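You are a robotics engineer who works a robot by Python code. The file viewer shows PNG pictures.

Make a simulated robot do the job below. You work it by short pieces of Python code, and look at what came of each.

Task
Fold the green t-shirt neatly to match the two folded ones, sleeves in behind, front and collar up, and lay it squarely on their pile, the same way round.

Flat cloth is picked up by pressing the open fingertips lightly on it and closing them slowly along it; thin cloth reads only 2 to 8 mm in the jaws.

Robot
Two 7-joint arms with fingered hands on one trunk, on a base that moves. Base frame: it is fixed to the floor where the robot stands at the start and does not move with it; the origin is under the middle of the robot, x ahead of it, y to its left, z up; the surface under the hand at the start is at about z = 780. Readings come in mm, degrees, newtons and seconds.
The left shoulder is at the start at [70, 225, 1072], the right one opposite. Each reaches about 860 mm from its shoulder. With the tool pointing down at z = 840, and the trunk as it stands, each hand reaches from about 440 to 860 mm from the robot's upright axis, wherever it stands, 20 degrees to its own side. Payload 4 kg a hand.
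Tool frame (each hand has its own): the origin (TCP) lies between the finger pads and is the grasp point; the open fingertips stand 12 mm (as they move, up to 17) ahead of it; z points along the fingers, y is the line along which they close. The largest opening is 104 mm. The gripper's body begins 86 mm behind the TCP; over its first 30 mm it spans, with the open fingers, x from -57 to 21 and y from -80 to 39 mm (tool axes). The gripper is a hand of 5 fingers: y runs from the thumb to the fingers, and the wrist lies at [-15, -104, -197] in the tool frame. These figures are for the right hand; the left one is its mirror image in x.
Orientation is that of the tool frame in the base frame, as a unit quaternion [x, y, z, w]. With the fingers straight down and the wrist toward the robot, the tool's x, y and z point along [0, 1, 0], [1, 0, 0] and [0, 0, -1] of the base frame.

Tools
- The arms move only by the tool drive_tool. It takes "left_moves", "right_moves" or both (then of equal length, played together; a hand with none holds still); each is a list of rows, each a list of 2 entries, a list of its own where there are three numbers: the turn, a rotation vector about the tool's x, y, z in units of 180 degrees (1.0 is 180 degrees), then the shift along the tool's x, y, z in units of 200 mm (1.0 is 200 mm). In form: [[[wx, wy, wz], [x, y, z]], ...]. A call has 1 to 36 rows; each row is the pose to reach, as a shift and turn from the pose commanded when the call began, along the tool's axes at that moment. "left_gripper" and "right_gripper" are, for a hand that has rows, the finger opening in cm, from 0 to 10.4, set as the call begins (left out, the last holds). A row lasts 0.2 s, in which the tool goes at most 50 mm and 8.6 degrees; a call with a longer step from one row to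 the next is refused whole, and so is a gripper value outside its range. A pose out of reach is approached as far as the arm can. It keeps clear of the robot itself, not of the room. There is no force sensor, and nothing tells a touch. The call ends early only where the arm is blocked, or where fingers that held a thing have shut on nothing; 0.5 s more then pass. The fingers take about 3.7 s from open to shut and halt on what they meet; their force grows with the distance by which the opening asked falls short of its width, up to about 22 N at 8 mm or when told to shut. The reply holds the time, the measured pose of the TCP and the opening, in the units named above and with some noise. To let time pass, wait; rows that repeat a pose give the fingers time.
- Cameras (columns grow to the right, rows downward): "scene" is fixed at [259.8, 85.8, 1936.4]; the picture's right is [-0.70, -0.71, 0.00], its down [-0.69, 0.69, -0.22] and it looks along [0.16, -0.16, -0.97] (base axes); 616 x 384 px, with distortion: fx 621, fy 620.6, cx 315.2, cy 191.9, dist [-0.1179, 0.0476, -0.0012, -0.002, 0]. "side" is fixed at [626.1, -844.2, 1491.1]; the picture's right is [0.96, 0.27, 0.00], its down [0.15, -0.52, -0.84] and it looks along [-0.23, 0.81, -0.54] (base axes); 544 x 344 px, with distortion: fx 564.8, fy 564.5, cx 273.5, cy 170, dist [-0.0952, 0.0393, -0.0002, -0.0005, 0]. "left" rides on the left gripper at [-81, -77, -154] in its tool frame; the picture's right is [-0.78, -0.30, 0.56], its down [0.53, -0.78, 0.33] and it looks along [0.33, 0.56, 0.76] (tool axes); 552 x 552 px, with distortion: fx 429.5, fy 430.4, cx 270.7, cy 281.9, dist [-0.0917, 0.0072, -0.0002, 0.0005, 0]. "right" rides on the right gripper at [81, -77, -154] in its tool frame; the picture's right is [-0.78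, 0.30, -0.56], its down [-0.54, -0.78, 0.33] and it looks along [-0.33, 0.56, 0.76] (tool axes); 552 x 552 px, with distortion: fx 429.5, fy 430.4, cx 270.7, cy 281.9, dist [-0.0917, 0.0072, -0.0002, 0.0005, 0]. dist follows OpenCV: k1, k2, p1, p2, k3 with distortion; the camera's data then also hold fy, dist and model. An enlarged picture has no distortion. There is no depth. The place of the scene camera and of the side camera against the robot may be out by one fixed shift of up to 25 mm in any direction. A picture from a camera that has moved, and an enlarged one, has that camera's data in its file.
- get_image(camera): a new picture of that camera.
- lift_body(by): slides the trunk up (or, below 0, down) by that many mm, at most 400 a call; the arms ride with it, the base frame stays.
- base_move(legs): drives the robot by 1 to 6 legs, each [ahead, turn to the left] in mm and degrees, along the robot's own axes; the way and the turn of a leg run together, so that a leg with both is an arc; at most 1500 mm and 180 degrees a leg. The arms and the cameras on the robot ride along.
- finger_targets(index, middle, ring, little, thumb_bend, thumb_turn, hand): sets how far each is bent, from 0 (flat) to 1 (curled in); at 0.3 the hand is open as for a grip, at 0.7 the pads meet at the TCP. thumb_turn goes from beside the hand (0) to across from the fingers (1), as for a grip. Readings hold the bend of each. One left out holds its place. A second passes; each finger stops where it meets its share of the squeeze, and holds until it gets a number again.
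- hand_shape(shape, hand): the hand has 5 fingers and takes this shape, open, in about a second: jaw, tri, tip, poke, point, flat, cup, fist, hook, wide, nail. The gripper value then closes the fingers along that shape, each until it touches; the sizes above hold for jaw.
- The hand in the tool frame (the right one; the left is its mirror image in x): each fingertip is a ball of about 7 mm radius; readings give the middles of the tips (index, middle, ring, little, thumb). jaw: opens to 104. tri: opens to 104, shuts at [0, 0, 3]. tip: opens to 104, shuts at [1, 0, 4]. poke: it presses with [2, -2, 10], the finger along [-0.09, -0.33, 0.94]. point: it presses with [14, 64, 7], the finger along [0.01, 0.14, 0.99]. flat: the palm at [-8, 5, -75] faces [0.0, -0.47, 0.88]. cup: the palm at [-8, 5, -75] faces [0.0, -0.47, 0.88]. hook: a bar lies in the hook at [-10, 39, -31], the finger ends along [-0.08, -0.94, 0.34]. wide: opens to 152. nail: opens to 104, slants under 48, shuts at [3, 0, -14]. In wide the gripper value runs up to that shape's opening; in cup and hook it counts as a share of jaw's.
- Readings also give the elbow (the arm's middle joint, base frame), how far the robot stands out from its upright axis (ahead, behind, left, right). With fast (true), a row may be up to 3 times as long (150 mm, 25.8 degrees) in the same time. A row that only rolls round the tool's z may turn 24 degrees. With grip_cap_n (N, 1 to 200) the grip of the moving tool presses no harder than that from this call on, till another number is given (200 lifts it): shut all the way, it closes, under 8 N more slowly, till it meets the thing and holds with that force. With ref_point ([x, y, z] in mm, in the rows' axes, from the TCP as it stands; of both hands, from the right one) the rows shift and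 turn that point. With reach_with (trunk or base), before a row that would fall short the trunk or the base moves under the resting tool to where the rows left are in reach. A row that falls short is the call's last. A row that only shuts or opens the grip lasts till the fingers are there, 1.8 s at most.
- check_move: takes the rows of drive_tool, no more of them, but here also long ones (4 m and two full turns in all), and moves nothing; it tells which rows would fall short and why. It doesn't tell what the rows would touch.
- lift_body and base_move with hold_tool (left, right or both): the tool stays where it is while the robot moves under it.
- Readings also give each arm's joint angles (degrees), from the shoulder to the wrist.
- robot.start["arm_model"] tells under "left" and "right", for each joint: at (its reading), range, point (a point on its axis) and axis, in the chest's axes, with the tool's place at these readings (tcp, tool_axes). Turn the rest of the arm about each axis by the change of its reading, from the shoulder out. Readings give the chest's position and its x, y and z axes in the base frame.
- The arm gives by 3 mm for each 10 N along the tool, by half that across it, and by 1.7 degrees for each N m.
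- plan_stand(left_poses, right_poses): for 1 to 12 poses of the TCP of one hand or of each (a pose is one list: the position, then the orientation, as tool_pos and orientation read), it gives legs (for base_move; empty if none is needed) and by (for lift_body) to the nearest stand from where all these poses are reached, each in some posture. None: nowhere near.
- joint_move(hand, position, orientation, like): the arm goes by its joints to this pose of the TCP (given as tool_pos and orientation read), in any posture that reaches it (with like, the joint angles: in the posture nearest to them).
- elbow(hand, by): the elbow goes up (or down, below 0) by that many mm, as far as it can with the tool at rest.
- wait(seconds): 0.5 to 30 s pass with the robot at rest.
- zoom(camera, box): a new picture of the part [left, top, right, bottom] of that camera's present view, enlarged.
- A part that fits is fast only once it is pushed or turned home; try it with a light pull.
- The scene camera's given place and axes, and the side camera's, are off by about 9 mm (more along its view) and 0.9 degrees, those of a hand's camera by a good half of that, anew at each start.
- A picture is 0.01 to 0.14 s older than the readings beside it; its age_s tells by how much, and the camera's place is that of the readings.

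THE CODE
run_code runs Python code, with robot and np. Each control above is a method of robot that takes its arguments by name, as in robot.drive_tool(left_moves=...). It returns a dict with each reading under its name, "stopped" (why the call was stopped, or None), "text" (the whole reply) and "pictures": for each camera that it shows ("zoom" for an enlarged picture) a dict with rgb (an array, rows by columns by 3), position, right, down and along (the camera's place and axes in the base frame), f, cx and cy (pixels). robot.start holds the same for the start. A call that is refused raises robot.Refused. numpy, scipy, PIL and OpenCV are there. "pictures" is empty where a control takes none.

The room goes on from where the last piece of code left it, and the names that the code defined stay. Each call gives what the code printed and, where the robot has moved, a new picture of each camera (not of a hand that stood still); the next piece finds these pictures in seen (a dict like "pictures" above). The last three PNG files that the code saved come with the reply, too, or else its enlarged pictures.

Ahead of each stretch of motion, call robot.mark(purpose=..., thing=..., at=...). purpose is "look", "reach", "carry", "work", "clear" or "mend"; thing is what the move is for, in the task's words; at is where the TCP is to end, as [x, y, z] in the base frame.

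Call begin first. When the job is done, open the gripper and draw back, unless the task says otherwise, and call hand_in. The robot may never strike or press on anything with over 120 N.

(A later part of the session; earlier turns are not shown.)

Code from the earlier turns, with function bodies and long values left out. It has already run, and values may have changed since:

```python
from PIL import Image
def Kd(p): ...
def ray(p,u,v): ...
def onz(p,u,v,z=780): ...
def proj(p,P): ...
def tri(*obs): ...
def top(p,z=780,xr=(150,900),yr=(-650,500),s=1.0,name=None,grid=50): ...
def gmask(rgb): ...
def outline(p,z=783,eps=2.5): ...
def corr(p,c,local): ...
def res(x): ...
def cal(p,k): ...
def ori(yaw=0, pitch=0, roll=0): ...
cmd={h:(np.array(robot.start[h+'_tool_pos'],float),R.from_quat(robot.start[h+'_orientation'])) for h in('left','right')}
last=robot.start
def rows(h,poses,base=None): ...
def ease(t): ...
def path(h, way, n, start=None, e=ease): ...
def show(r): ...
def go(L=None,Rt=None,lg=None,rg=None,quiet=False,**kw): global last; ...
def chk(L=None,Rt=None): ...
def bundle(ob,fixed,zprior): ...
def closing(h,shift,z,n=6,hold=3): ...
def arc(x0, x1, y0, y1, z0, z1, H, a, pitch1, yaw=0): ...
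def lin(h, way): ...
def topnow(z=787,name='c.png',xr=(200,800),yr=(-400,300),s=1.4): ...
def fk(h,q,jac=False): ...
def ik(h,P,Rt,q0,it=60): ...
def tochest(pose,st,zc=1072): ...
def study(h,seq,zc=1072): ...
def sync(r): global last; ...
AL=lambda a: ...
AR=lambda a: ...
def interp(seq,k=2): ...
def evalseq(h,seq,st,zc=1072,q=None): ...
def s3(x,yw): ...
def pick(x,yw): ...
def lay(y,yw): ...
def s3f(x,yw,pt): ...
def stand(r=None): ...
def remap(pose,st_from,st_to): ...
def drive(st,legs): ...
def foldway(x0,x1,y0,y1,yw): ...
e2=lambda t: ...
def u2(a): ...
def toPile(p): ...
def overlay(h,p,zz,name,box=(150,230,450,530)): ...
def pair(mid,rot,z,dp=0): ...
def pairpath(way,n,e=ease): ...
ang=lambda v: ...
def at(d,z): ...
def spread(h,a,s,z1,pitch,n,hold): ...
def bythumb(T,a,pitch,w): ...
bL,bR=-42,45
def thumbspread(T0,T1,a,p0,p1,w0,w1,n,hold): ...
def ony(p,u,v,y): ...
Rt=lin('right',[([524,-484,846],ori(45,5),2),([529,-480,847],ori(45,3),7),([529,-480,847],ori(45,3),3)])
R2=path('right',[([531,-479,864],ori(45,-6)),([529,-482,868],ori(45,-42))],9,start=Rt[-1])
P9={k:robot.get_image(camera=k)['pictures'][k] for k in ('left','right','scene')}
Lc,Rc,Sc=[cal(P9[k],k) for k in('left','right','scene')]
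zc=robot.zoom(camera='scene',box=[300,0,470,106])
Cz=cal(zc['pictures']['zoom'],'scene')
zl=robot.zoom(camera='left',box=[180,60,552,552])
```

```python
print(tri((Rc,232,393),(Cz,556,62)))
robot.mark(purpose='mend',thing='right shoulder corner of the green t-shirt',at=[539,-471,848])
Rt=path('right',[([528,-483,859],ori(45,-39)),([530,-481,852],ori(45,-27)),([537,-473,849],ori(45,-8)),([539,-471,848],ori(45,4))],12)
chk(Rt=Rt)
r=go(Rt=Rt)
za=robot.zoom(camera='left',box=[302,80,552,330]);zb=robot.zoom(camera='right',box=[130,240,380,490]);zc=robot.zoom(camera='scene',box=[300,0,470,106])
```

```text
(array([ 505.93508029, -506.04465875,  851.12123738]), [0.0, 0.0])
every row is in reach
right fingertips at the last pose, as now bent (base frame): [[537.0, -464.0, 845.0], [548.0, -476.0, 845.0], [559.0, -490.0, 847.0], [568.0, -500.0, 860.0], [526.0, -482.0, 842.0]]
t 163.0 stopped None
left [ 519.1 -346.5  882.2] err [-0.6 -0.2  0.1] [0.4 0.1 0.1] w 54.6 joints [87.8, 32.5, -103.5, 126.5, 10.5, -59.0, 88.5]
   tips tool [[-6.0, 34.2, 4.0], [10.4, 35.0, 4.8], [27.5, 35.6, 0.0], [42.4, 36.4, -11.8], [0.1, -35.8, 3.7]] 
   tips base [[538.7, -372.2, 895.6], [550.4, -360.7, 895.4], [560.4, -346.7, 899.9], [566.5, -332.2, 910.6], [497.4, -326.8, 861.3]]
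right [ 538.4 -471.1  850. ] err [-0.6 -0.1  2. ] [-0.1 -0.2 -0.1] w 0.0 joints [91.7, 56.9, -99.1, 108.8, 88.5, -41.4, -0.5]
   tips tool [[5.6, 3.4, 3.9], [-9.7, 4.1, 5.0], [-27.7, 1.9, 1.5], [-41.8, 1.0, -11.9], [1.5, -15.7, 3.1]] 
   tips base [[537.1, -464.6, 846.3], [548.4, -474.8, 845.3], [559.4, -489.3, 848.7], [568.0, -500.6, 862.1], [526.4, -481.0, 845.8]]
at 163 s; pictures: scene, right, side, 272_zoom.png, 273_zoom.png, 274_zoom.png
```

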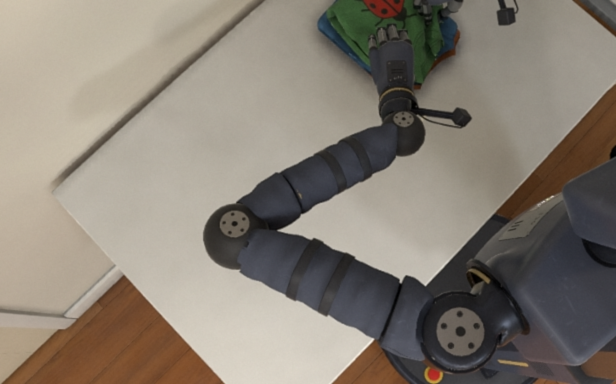

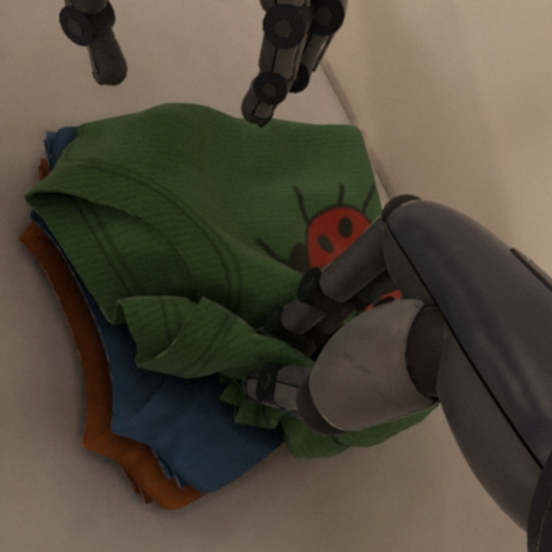

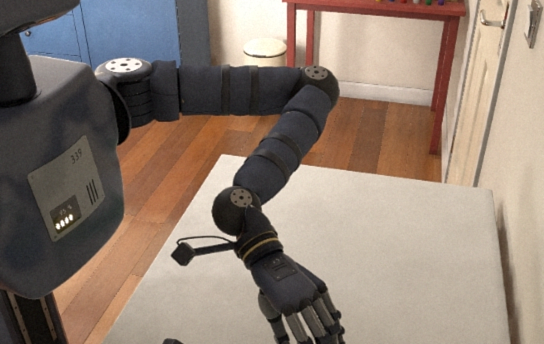

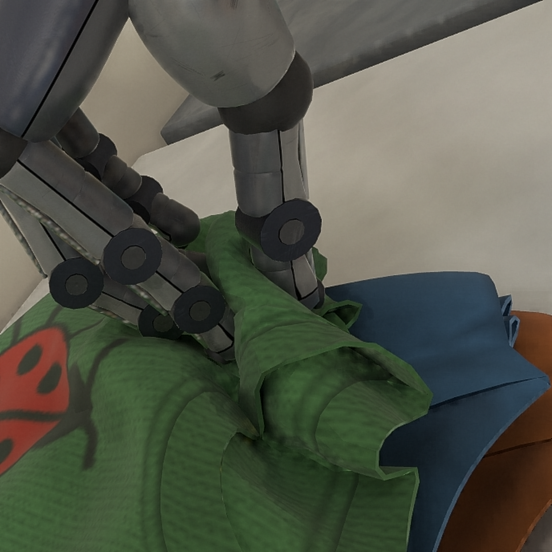

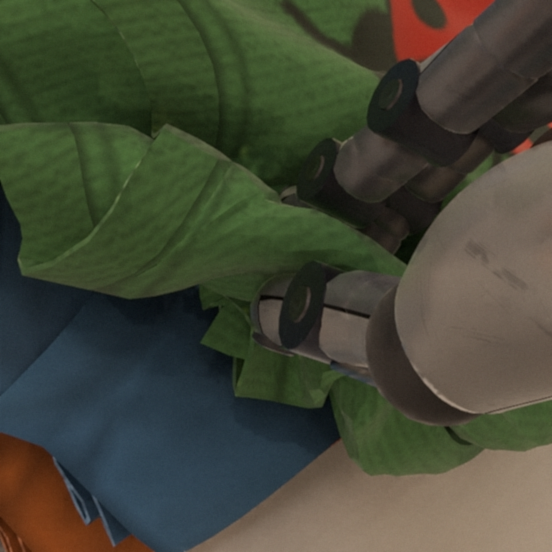

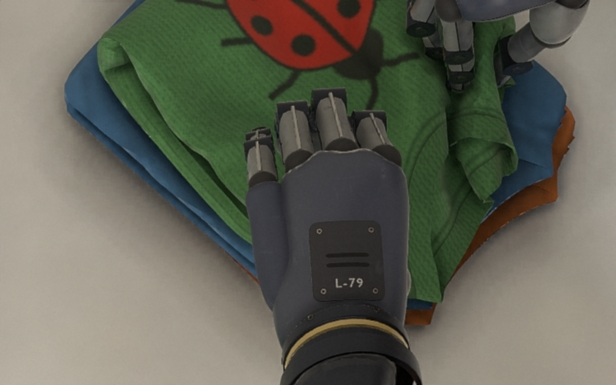

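```python
robot.mark(purpose='mend',thing='folded green t-shirt, back square on the pile',at=[683,-379,856])
L=path('left',[bythumb([580,-335,885],bL,28,55),bythumb([655,-355,880],bL,24,55),bythumb([660,-358,841],bL,24,55)],13)
chk(L=L)
r=go(L)
za=robot.zoom(camera='left',box=[180,200,500,520])
```

```text
every row is in reach
left fingertips at the last pose, as now bent (base frame): [[704.0, -405.0, 869.0], [715.0, -393.0, 869.0], [724.0, -380.0, 873.0], [732.0, -366.0, 884.0], [659.0, -357.0, 841.0]]
t 165.8 stopped None
left [ 681.8 -378.7  858.7] err [-1.1 -0.1  0.7] [ 0.  -0.1 -0.2] w 54.3 joints [92.4, 20.9, -107.8, 87.0, 32.3, -30.4, 73.0]
   tips tool [[-6.0, 34.2, 4.0], [10.4, 35.0, 4.8], [27.5, 35.6, 0.0], [42.4, 36.4, -11.8], [-0.2, -35.0, 2.9]] 
   tips base [[702.1, -405.2, 869.0], [713.9, -393.8, 868.6], [724.3, -380.2, 873.2], [731.3, -366.4, 884.4], [658.9, -358.2, 841.8]]
right [ 538.4 -471.   849.9] err [-0.6  0.   1.9] [-0.1 -0.2 -0.1] w 0.0 joints [92.2, 56.8, -99.8, 108.8, 88.8, -41.0, -0.5]
   tips tool [[5.6, 3.4, 3.9], [-9.7, 4.1, 5.0], [-27.9, 1.1, 0.6], [-41.8, 1.0, -11.9], [1.5, -15.7, 3.1]] 
   tips base [[537.1, -464.5, 846.2], [548.4, -474.7, 845.2], [558.9, -490.0, 849.5], [568.0, -500.5, 862.0], [526.4, -480.9, 845.7]]
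at 166 s; pictures: scene, left, side, 278_zoom.png
```

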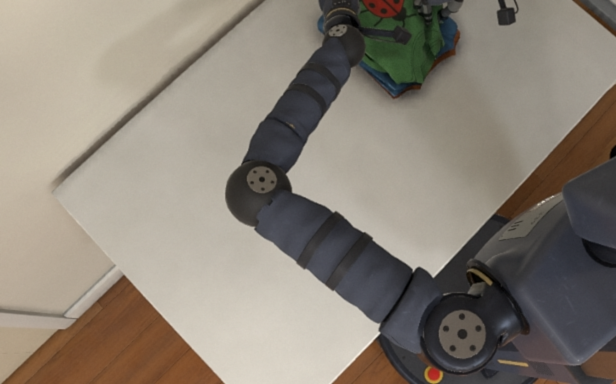

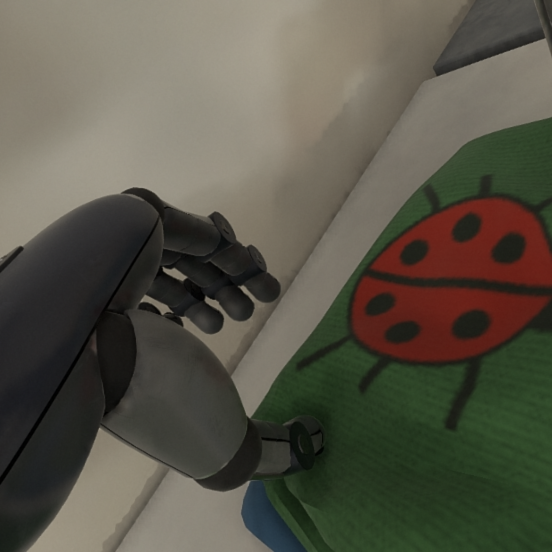

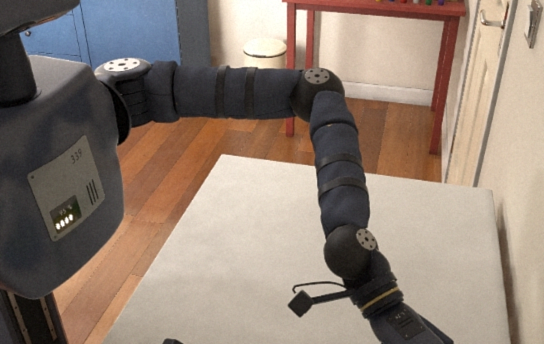

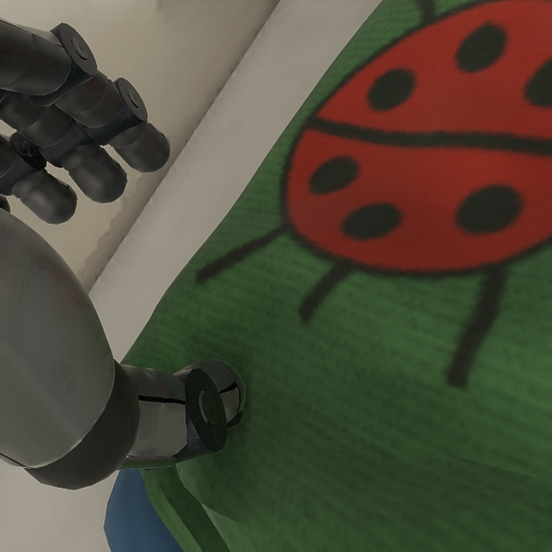

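```python
L=[bythumb([660,-358,839.3],bL,24,55)]
L+=path('left',[bythumb([669,-338,838.8],bL,24,55)],6,start=L[-1])
r=go(L)
zc=robot.zoom(camera='scene',box=[300,0,470,106]);top(cal(zc['pictures']['zoom'],'scene'),z=835,xr=(430,750),yr=(-560,-280),s=2.5,name='a.png',grid=20)
zb=robot.zoom(camera='right',box=[0,60,480,540]);Image.fromarray(zb['pictures']['zoom']['rgb']).save('b.png')
```

```text
t 167.8 stopped None
left [ 690.9 -359.   857.4] err [-1.  -0.4  1.6] [ 0.1  0.1 -0.1] w 57.0 joints [93.7, 23.1, -110.0, 87.0, 33.0, -27.6, 73.1]
   tips tool [[-6.0, 34.2, 4.0], [10.4, 35.0, 4.8], [27.5, 35.6, 0.0], [42.4, 36.4, -11.8], [-0.7, -35.5, 2.4]] 
   tips base [[711.3, -385.5, 867.6], [723.1, -374.0, 867.2], [733.5, -360.4, 871.8], [740.5, -346.7, 882.9], [667.1, -338.4, 840.8]]
right [ 538.3 -470.9  849.9] err [-0.7  0.1  1.9] [-0.1 -0.2 -0.1] w 0.0 joints [92.3, 56.8, -99.8, 108.8, 88.9, -41.1, -0.6]
   tips tool [[5.6, 3.4, 3.9], [-9.7, 4.1, 5.0], [-27.9, 2.4, 0.9], [-41.8, 1.0, -11.9], [1.5, -15.7, 3.1]] 
   tips base [[537.0, -464.4, 846.2], [548.3, -474.6, 845.2], [559.7, -488.9, 849.3], [567.9, -500.4, 862.0], [526.3, -480.8, 845.7]]
at 168 s; pictures: scene, left, side, a.png, b.png
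```

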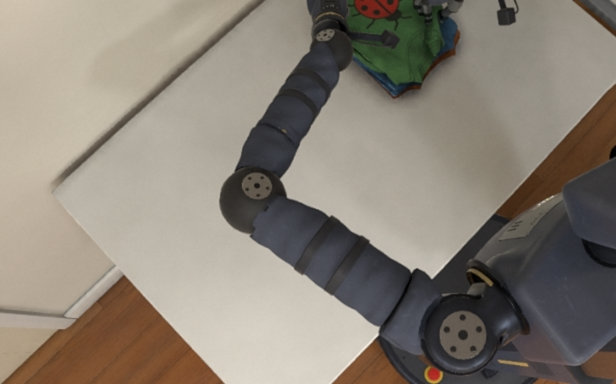

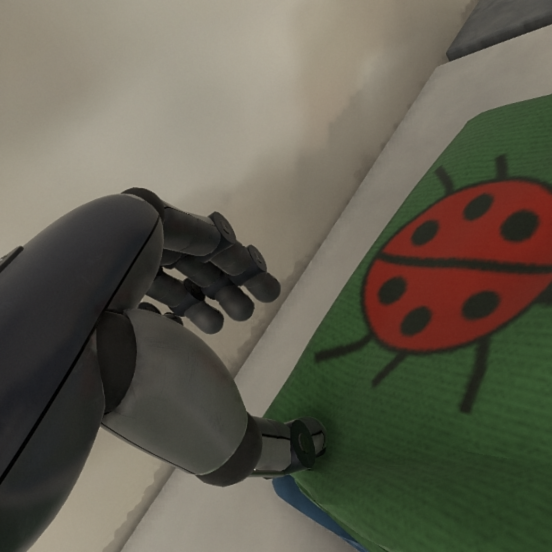

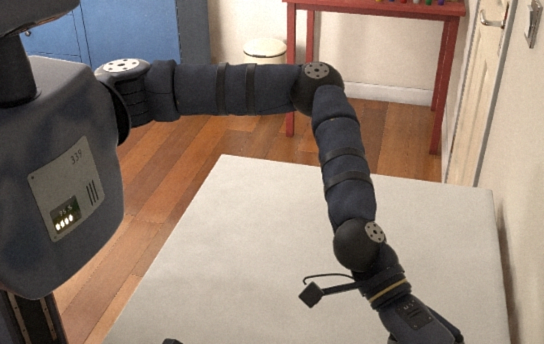

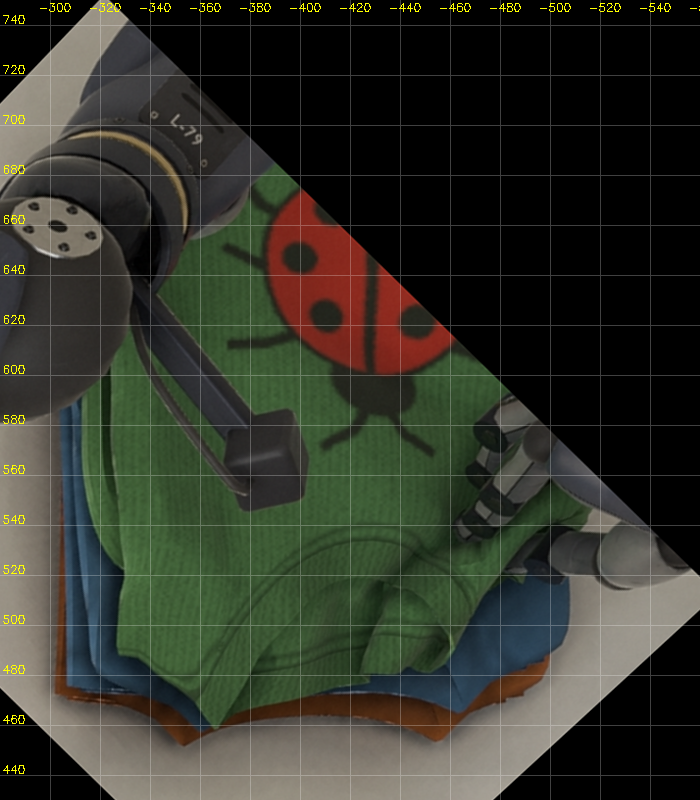

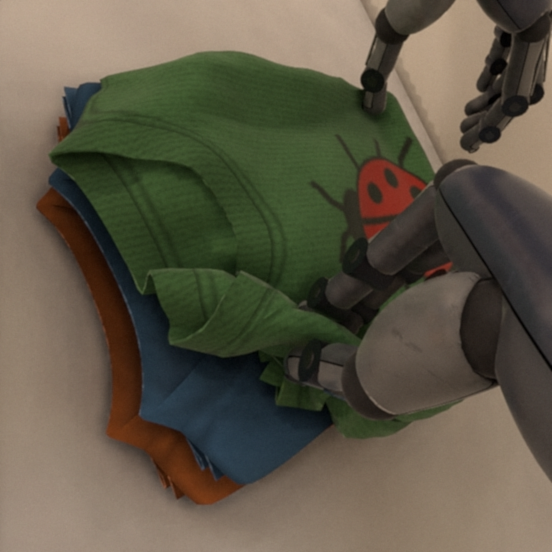

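```python
Ap=cal(za['pictures']['zoom'],'left')
zr=robot.zoom(camera='right',box=[200,330,340,470]);Bq=cal(zr['pictures']['zoom'],'right')
Rc=cal(robot.get_image(camera='right')['pictures']['right'],'right')
for z in (822,828,834): print(z,[onz(Rc,u,v,z)[:2].round().tolist() for u,v in((221.5,394.5),(237,419),(276,424),(221,372))])
zc=robot.zoom(camera='scene',box=[400,0,480,50])
```

```text
822 [[521.0, -479.0], [524.0, -492.0], [545.0, -502.0], [525.0, -469.0]]
828 [[517.0, -479.0], [521.0, -491.0], [540.0, -501.0], [521.0, -469.0]]
834 [[514.0, -479.0], [517.0, -491.0], [536.0, -500.0], [518.0, -469.0]]
at 168 s; pictures: 284_zoom.png, 286_zoom.png
```

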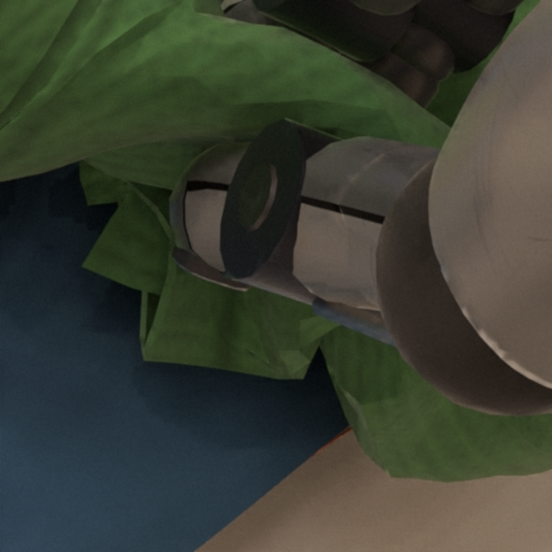

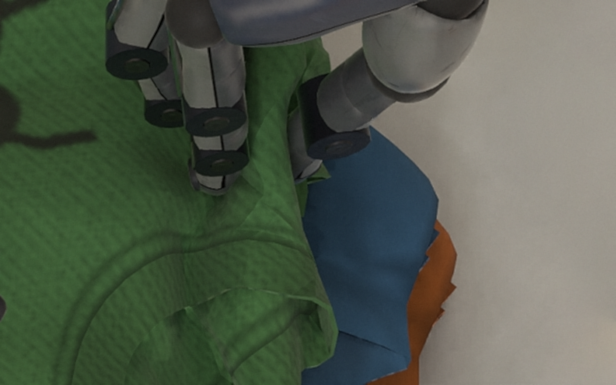

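```python
robot.mark(purpose='mend',thing='right shoulder corner of the green t-shirt',at=[512,-497,846])
def bytip(T,a,pitch,ty):
    o=ori(a,pitch);return (np.array(T,float)-o.apply([0.5,-ty,3]),o)
Rt=path('right',[bytip([526,-483,839],45,28,15.7)],6)
R2=[bytip([523,-486,837.5],45,28,21)]*3
chk(Rt=Rt+R2+[bytip([500,-509,834],45,33,21)])
r=go(Rt=Rt)
zb=robot.zoom(camera='right',box=[130,240,380,490])
```

```text
every row is in reach
right fingertips at the last pose, as now bent (base frame): [[511.0, -490.0, 847.0], [523.0, -501.0, 846.0], [533.0, -516.0, 848.0], [537.0, -532.0, 859.0], [503.0, -505.0, 836.0]]
t 169.8 stopped None
left [ 690.7 -358.8  857. ] err [-1.2 -0.2  1.2] [ 0.1  0.1 -0.1] w 58.2 joints [93.7, 23.1, -109.9, 87.1, 32.9, -27.6, 73.1]
   tips tool [[-6.0, 34.2, 4.0], [10.4, 35.0, 4.8], [27.5, 35.6, 0.0], [42.4, 36.4, -11.8], [-0.6, -35.5, 4.2]] 
   tips base [[711.1, -385.3, 867.2], [722.9, -373.8, 866.8], [733.3, -360.2, 871.4], [740.3, -346.5, 882.5], [667.5, -338.6, 838.8]]
right [ 534.  -475.   850.1] err [-1.2 -0.5  1.1] [-0.1 -0.1 -0.1] w 0.0 joints [77.8, 68.4, -94.5, 113.9, 100.8, -13.5, -23.4]
   tips tool [[6.1, 3.5, 5.5], [-12.1, 3.8, 5.7], [-27.9, 2.4, 0.9], [-41.8, 1.0, -11.9], [1.2, -14.7, 4.1]] 
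   tips base [[533.7, -466.7, 846.9], [546.8, -479.3, 846.9], [555.5, -493.0, 850.5], [560.1, -507.9, 861.2], [525.3, -482.0, 839.6]]
at 170 s; pictures: scene, right, side, 289_zoom.png
```

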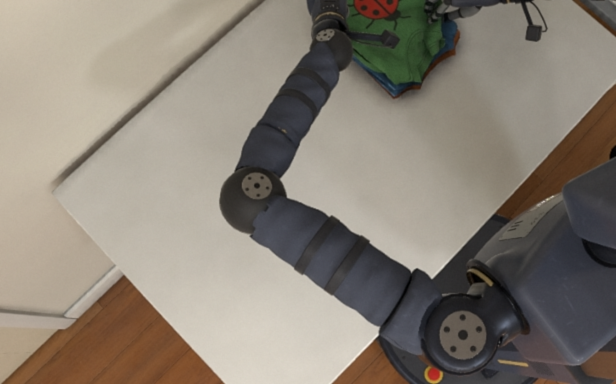

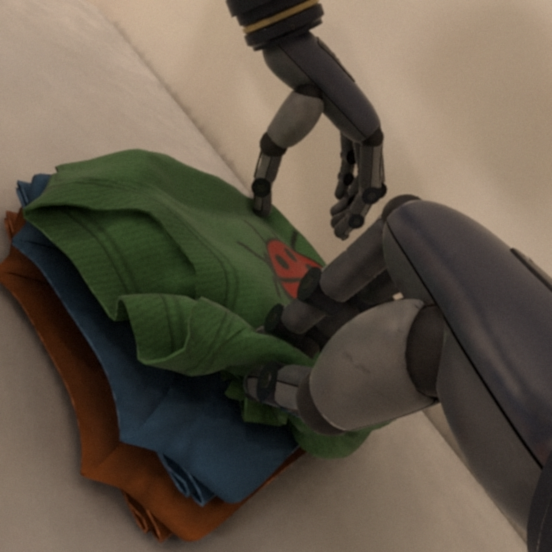

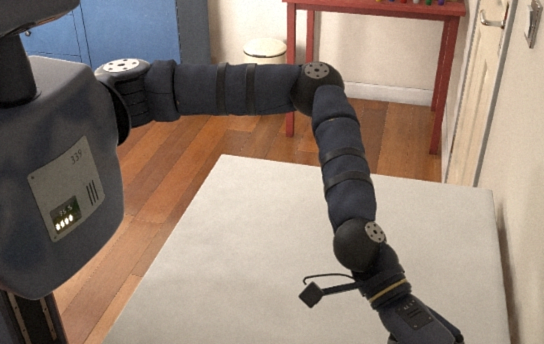

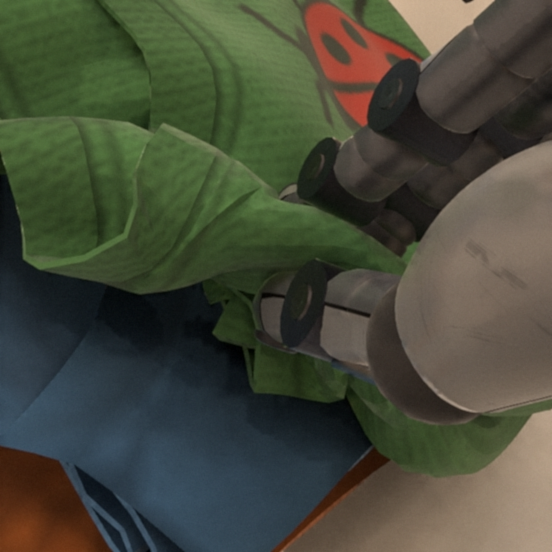

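```python
r=go(Rt=[cmd['right']]*3,rg=28)
zb=robot.zoom(camera='right',box=[130,240,380,490])
```

```text
t 171.6 stopped None
left [ 691.  -358.7  856.5] err [-0.9 -0.1  0.7] [ 0.1  0.1 -0.1] w 55.5 joints [93.7, 23.1, -109.9, 87.0, 32.9, -27.6, 73.1]
   tips tool [[-6.0, 34.2, 4.0], [10.4, 35.0, 4.8], [27.5, 35.6, 0.0], [42.4, 36.4, -11.8], [0.6, -36.1, 2.9]] 
   tips base [[711.4, -385.2, 866.7], [723.2, -373.7, 866.3], [733.6, -360.1, 870.9], [740.6, -346.4, 882.0], [667.8, -336.9, 839.2]]
right [ 534.5 -474.2  849.3] err [-0.7  0.3  0.3] [-0.1 -0.  -0.1] w 25.5 joints [77.8, 68.3, -94.5, 113.8, 100.8, -13.4, -23.4]
   tips tool [[5.7, 21.2, 3.9], [-10.9, 19.0, 3.9], [-26.7, 16.4, 0.5], [-43.1, 18.1, -12.4], [1.0, -15.3, 1.6]] 
   tips base [[545.0, -455.7, 855.8], [555.4, -468.8, 854.8], [563.8, -482.7, 856.6], [572.1, -497.5, 868.8], [524.8, -482.5, 840.7]]
at 172 s; pictures: scene, right, side, 292_zoom.png
```

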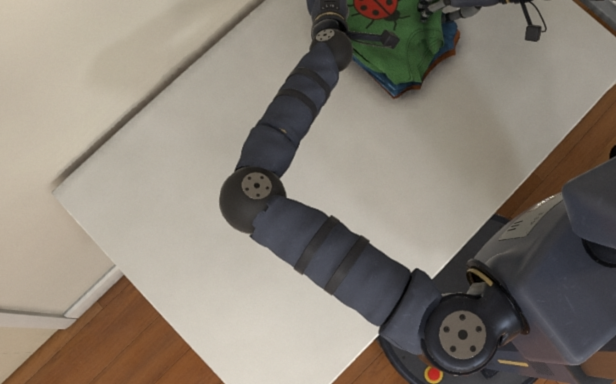

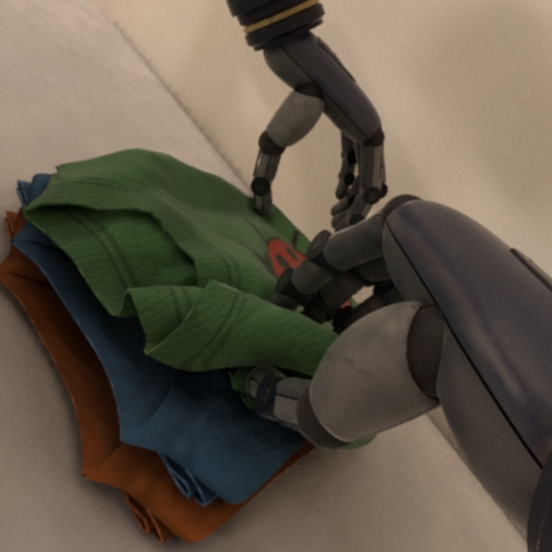

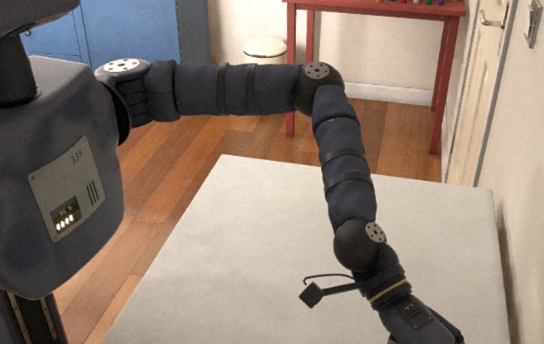

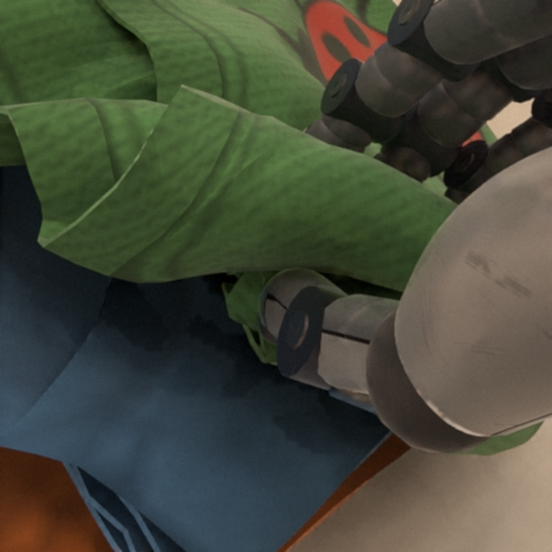

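```python
Rt=[bytip([525,-483,837.8],45,28,15.7)]
Rt+=path('right',[bytip([513,-495,835.3],45,31,16.5),bytip([502,-507,833.3],45,34,17)],9,start=Rt[-1])
chk(Rt=Rt)
r=go(Rt=Rt)
zb=robot.zoom(camera='right',box=[80,200,380,500]);zc=robot.zoom(camera='scene',box=[330,0,490,100])
```

```text
every row is in reach
right fingertips at the last pose, as now bent (base frame): [[520.0, -480.0, 854.0], [532.0, -493.0, 853.0], [539.0, -508.0, 855.0], [547.0, -523.0, 866.0], [502.0, -507.0, 834.0]]
t 174.3 stopped None
left [ 690.9 -358.7  856.5] err [-1.  -0.1  0.7] [ 0.1  0.1 -0.1] w 55.5 joints [93.7, 23.1, -109.9, 87.1, 32.9, -27.6, 73.1]
   tips tool [[-6.0, 34.2, 4.0], [10.4, 35.0, 4.8], [27.5, 35.6, 0.0], [42.4, 36.4, -11.8], [0.6, -36.1, 2.9]] 
   tips base [[711.3, -385.2, 866.7], [723.1, -373.7, 866.3], [733.5, -360.1, 870.9], [740.5, -346.4, 882.0], [667.7, -336.9, 839.2]]
right [ 510.9 -498.1  845.7] err [-0.2  0.5  0.4] [-0.2 -0.2 -0.1] w 22.5 joints [55.3, 74.7, -74.2, 115.5, 129.4, -12.6, -58.4]
   tips tool [[5.7, 21.2, 3.9], [-11.0, 19.4, 3.9], [-27.0, 15.0, -0.4], [-43.1, 16.5, -12.0], [0.7, -17.5, 3.7]] 
   tips base [[520.8, -480.1, 854.3], [531.6, -493.0, 853.4], [538.6, -508.6, 854.5], [546.2, -523.6, 865.1], [501.6, -506.4, 832.9]]
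at 174 s; pictures: scene, right, side, 296_zoom.png, 297_zoom.png
```

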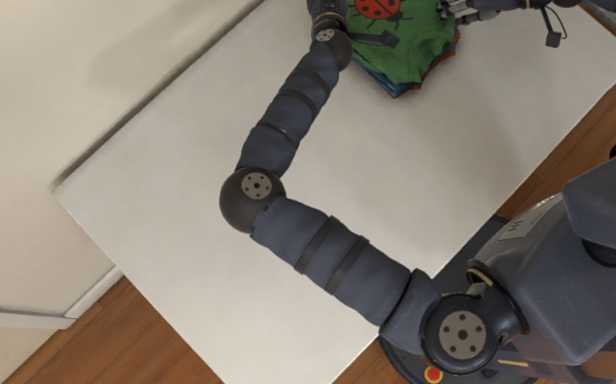

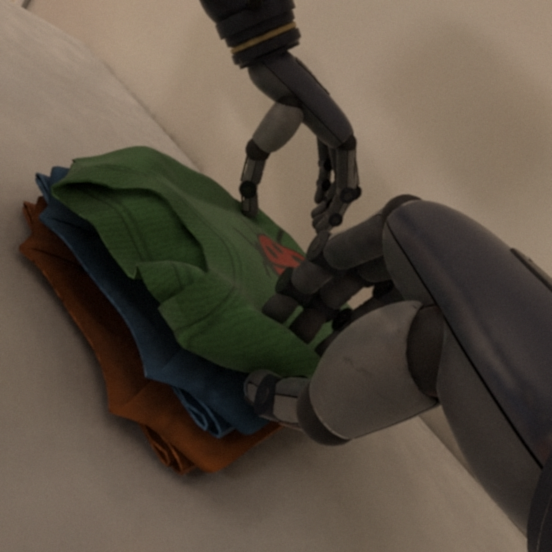

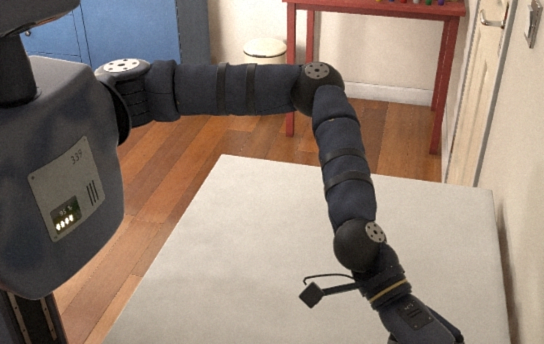

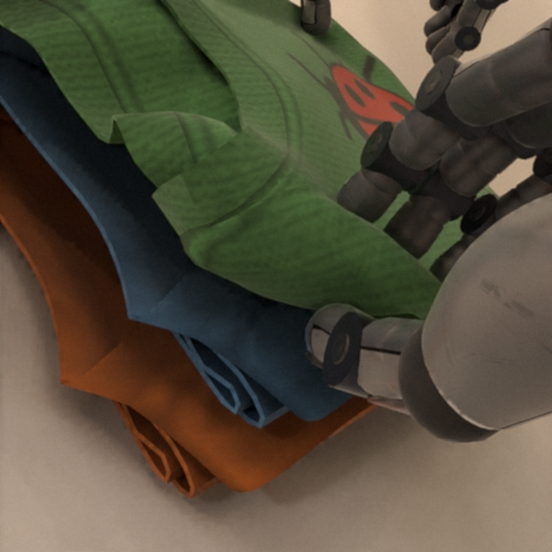

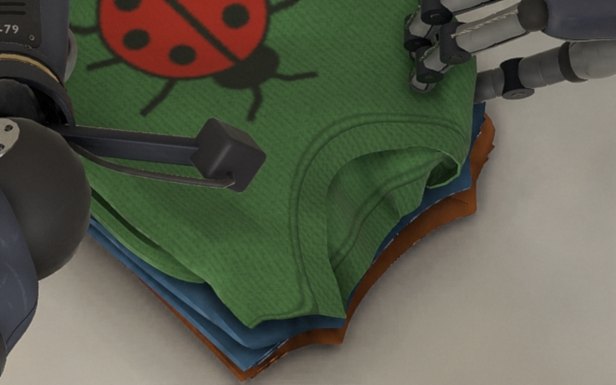

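```python
robot.mark(purpose='clear',thing='green t-shirt on the pile',at=[505,-505,905])
pr=cmd['right'][0];pl=cmd['left'][0]
Rt=path('right',[(pr+[3,3,22],ori(45,32)),([505,-505,905],ori(40,22))],9)
L=path('left',[(pl+[0,0,25],ori(bL,24)),([600,-300,930],ori(bL,24))],9)
chk(L,Rt)
r=go(L,Rt,rg=40)
zc=robot.zoom(camera='scene',box=[300,0,470,106]);Cz=cal(zc['pictures']['zoom'],'scene');top(Cz,z=835,xr=(430,750),yr=(-560,-280),s=2.5,name='a.png',grid=20)
zb=robot.zoom(camera='right',box=[0,170,380,552]);Image.fromarray(zb['pictures']['zoom']['rgb']).save('b.png')
za=robot.zoom(camera='left',box=[252,150,552,552]);Image.fromarray(za['pictures']['zoom']['rgb']).save('c.png')
```

```text
every row is in reach
left fingertips at the last pose, as now bent (base frame): [[621.0, -327.0, 941.0], [632.0, -314.0, 941.0], [642.0, -301.0, 944.0], [649.0, -288.0, 956.0], [576.0, -278.0, 913.0]]
right fingertips at the last pose, as now bent (base frame): [[517.0, -487.0, 909.0], [526.0, -501.0, 909.0], [533.0, -517.0, 911.0], [541.0, -531.0, 923.0], [493.0, -514.0, 896.0]]
t 176.5 stopped None
left [ 599.2 -299.7  930.4] err [-0.8  0.3  0.4] [ 0.1 -0.2 -0.1] w 56.7 joints [104.8, 38.6, -109.2, 115.3, 35.6, -39.4, 75.7]
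   tips tool [[-6.0, 34.2, 4.0], [10.4, 35.0, 4.8], [27.5, 35.6, 0.0], [42.4, 36.4, -11.8], [0.6, -36.1, 2.9]] 
   tips base [[619.5, -326.2, 940.7], [631.3, -314.7, 940.3], [641.7, -301.1, 945.0], [648.7, -287.3, 956.1], [576.0, -277.9, 913.0]]
right [ 504.7 -504.5  904.7] err [-0.3  0.5 -0.3] [ 0.2 -0.2 -0.1] w 39.9 joints [87.7, 76.1, -93.1, 121.9, 89.2, -26.5, -3.0]
   tips tool [[6.3, 27.4, 3.8], [-10.7, 27.6, 4.1], [-28.5, 27.6, -0.3], [-43.2, 30.3, -12.2], [-0.3, -28.4, 3.3]] 
   tips base [[521.2, -482.5, 911.6], [532.3, -495.3, 911.4], [542.5, -510.0, 915.5], [550.4, -522.6, 927.5], [485.7, -520.8, 890.9]]
at 177 s; pictures: scene, right, left, side, a.png, b.png, c.png
```

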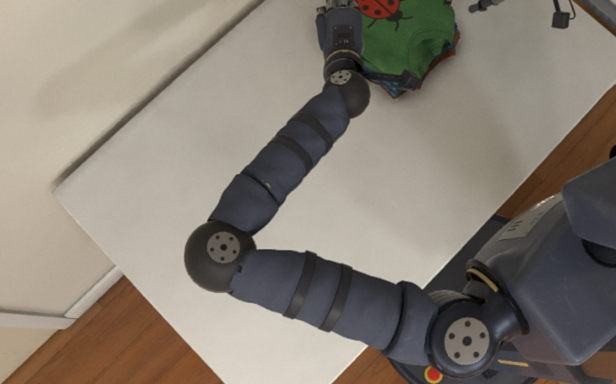

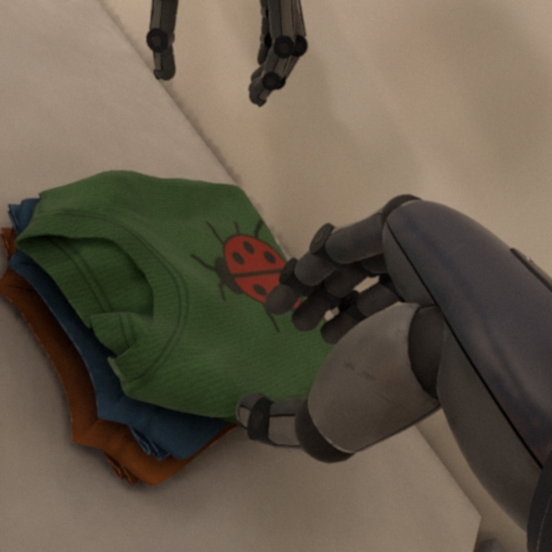

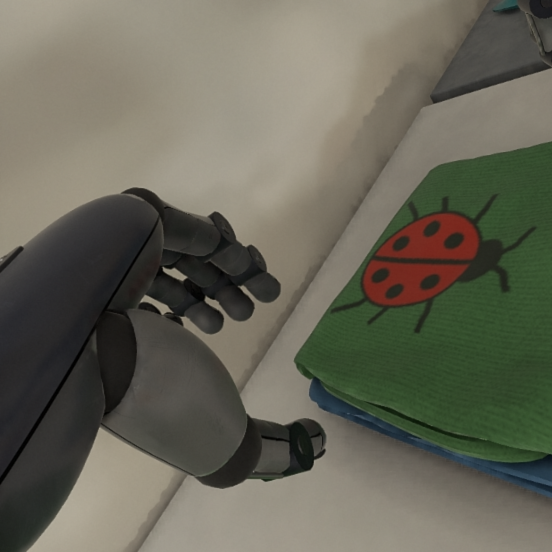

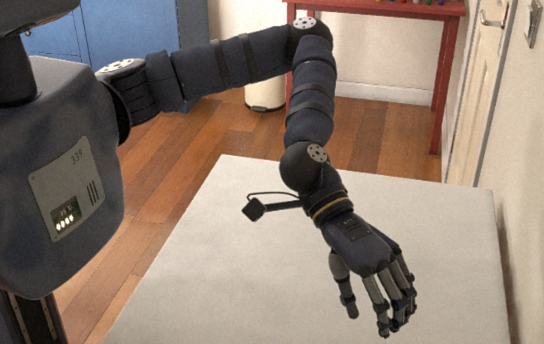

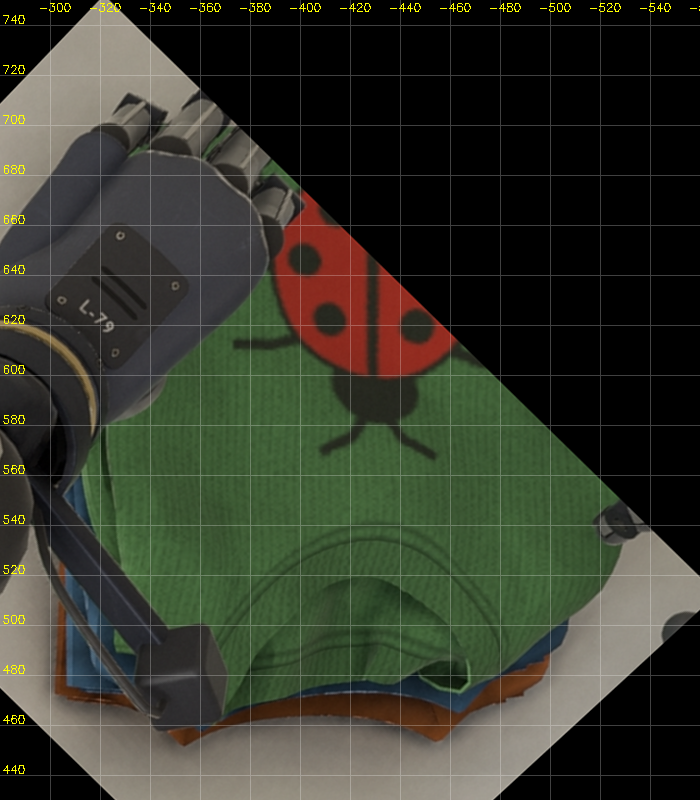

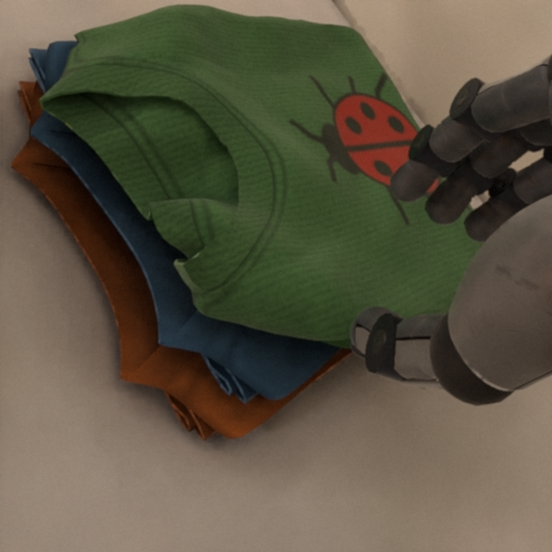

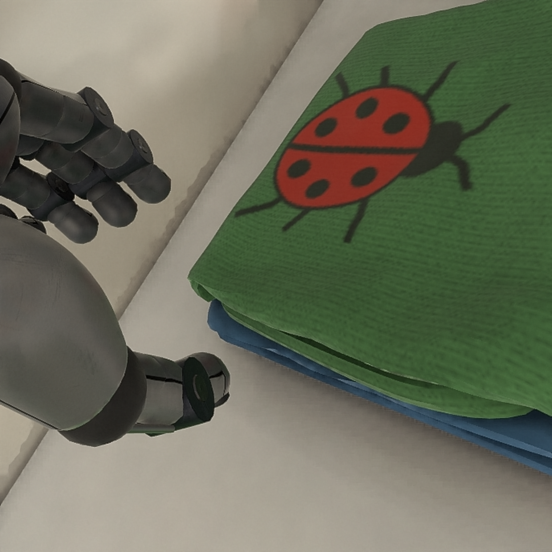

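```python
z=robot.zoom(camera='scene',box=[300,0,470,106])
p=z['pictures']['zoom']
from PIL import Image
Image.fromarray(p['rgb']).save('z1.png')
top(cal(p,'scene'),z=835,xr=(430,750),yr=(-560,-280),s=2.5,name='a.png',grid=20)
s=robot.get_image(camera='side')
Image.fromarray(s['pictures']['side']['rgb']).resize((1088,688),Image.LANCZOS).save('s.png')
print(s['text'][:1500])
```

```text
taken
at 177 s; pictures: z1.png, a.png, s.png
```

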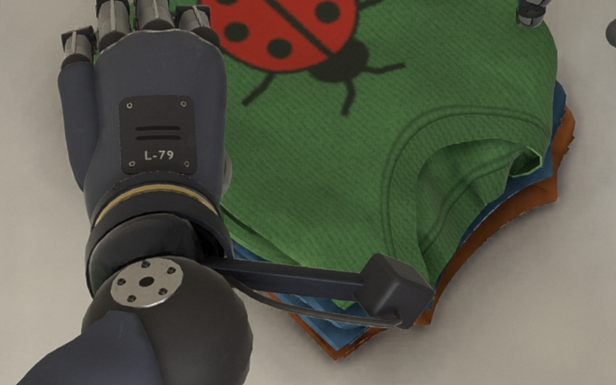

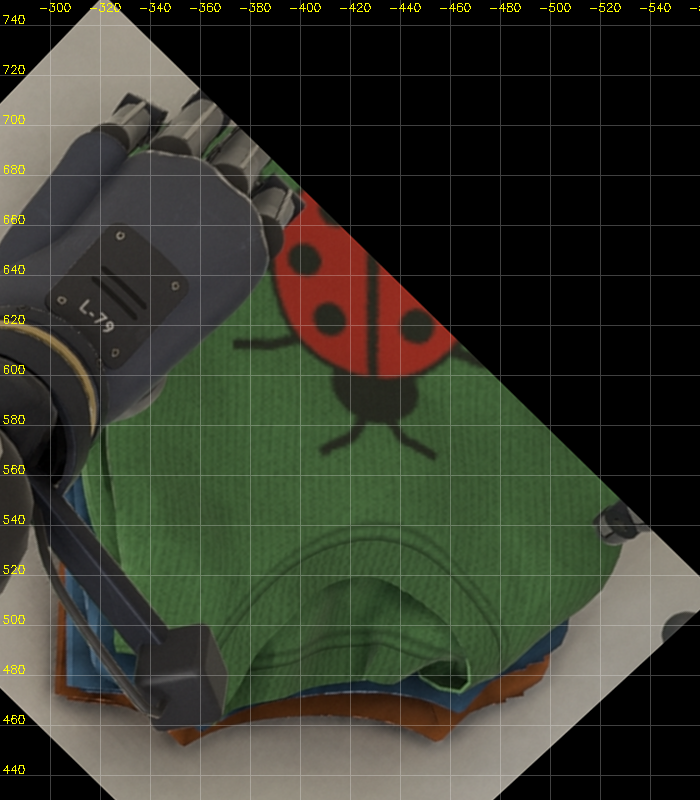

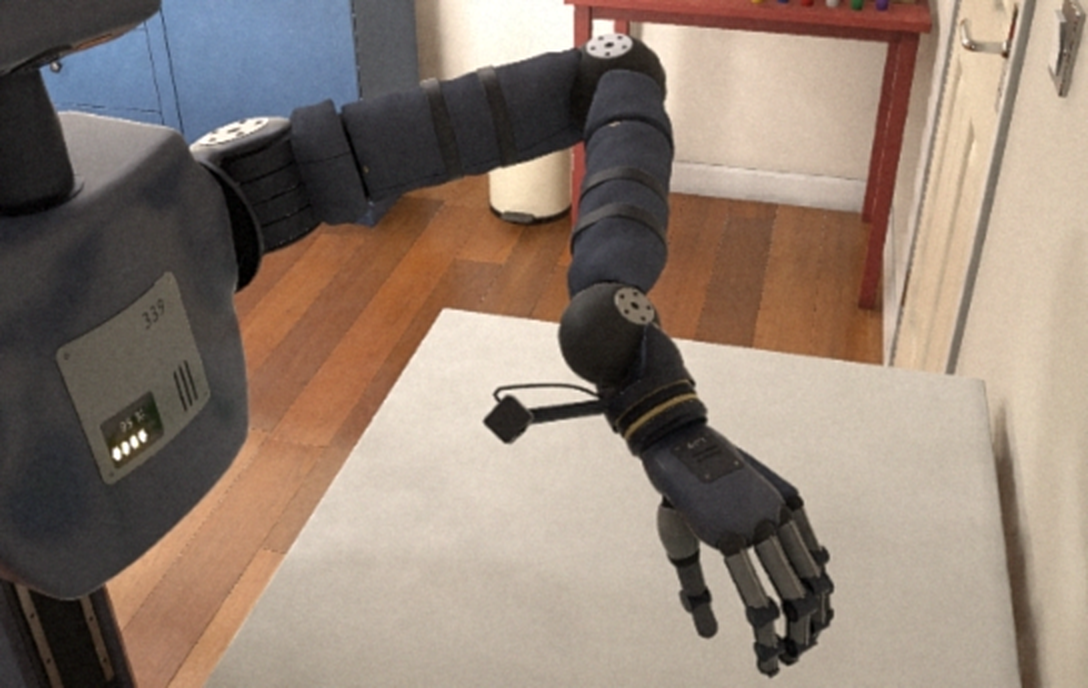

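```python
a=robot.get_image(camera='left');b=robot.get_image(camera='right')
Image.fromarray(a['pictures']['left']['rgb']).resize((1104,1104),Image.LANCZOS).save('l.png')
Image.fromarray(b['pictures']['right']['rgb']).resize((1104,1104),Image.LANCZOS).save('r.png')
print(cmd); print(last['text'][:2500] if isinstance(last,dict) and 'text' in last else last)
```

```text
{'left': (array([ 600., -300.,  930.]), Rotation.from_matrix(array([[ 0.66913061,  0.67889658,  0.30226423],
                            [ 0.74314483, -0.61128123, -0.27215994],
                            [ 0.        ,  0.40673664, -0.91354546]]))), 'right': (array([ 505., -505.,  905.]), Rotation.from_matrix(array([[-6.42787610e-01,  7.10264040e-01,  2.86965299e-01],
                            [ 7.66044443e-01,  5.95982294e-01,  2.40792477e-01],
                            [ 2.77555756e-17,  3.74606593e-01, -9.27183855e-01]])))}
clock: 176.5
left_tool_pos: [599.2, -299.7, 930.4]
left_orientation: [0.894, 0.397, 0.086, 0.19]
left_gripper_width: 56.7
left_shape: jaw
left_bend: [0.49, 0.49, 0.49, 0.49, 0.47, 1.0]
left_fingertips: [[-6.0, 34.2, 4.0], [10.4, 35.0, 4.8], [27.5, 35.6, 0.0], [42.4, 36.4, -11.8], [0.6, -36.1, 2.9]]
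left_joint angles: [104.8, 38.6, -109.2, 115.3, 35.6, -39.4, 75.7]
left_elbow: [414.0, 125.0, 1139.0]
right_tool_pos: [504.7, -504.5, 904.7]
right_orientation: [0.415, 0.889, 0.175, 0.082]
right_gripper_width: 39.9
right_shape: jaw
right_bend: [0.55, 0.54, 0.54, 0.54, 0.55, 1.0]
right_fingertips: [[6.3, 27.4, 3.8], [-10.7, 27.6, 4.1], [-28.5, 27.6, -0.3], [-43.2, 30.3, -12.2], [-0.3, -28.4, 3.3]]
right_joint angles: [87.7, 76.1, -93.1, 121.9, 89.2, -26.5, -3.0]
right_elbow: [129.0, -803.0, 1072.0]
left joints allow a turn about the tool's z of: [40.0, -130.0]
right joints allow a turn about the tool's z of: [0.0, 0.0]
trunk travel left (down, up): [-573.0, 367.0]
robot x, y, heading: [33.2, -244.5, -7.1]
stands out: [630.0, 270.0, 490.0, 610.0]
chest position: [30.8, -245.7, 1076.9]
chest axes: [[0.9918, -0.1276, -0.0001], [0.1276, 0.9918, 0.0001], [0.0001, -0.0001, 1.0]]
at 177 s; pictures: l.png, r.png
```

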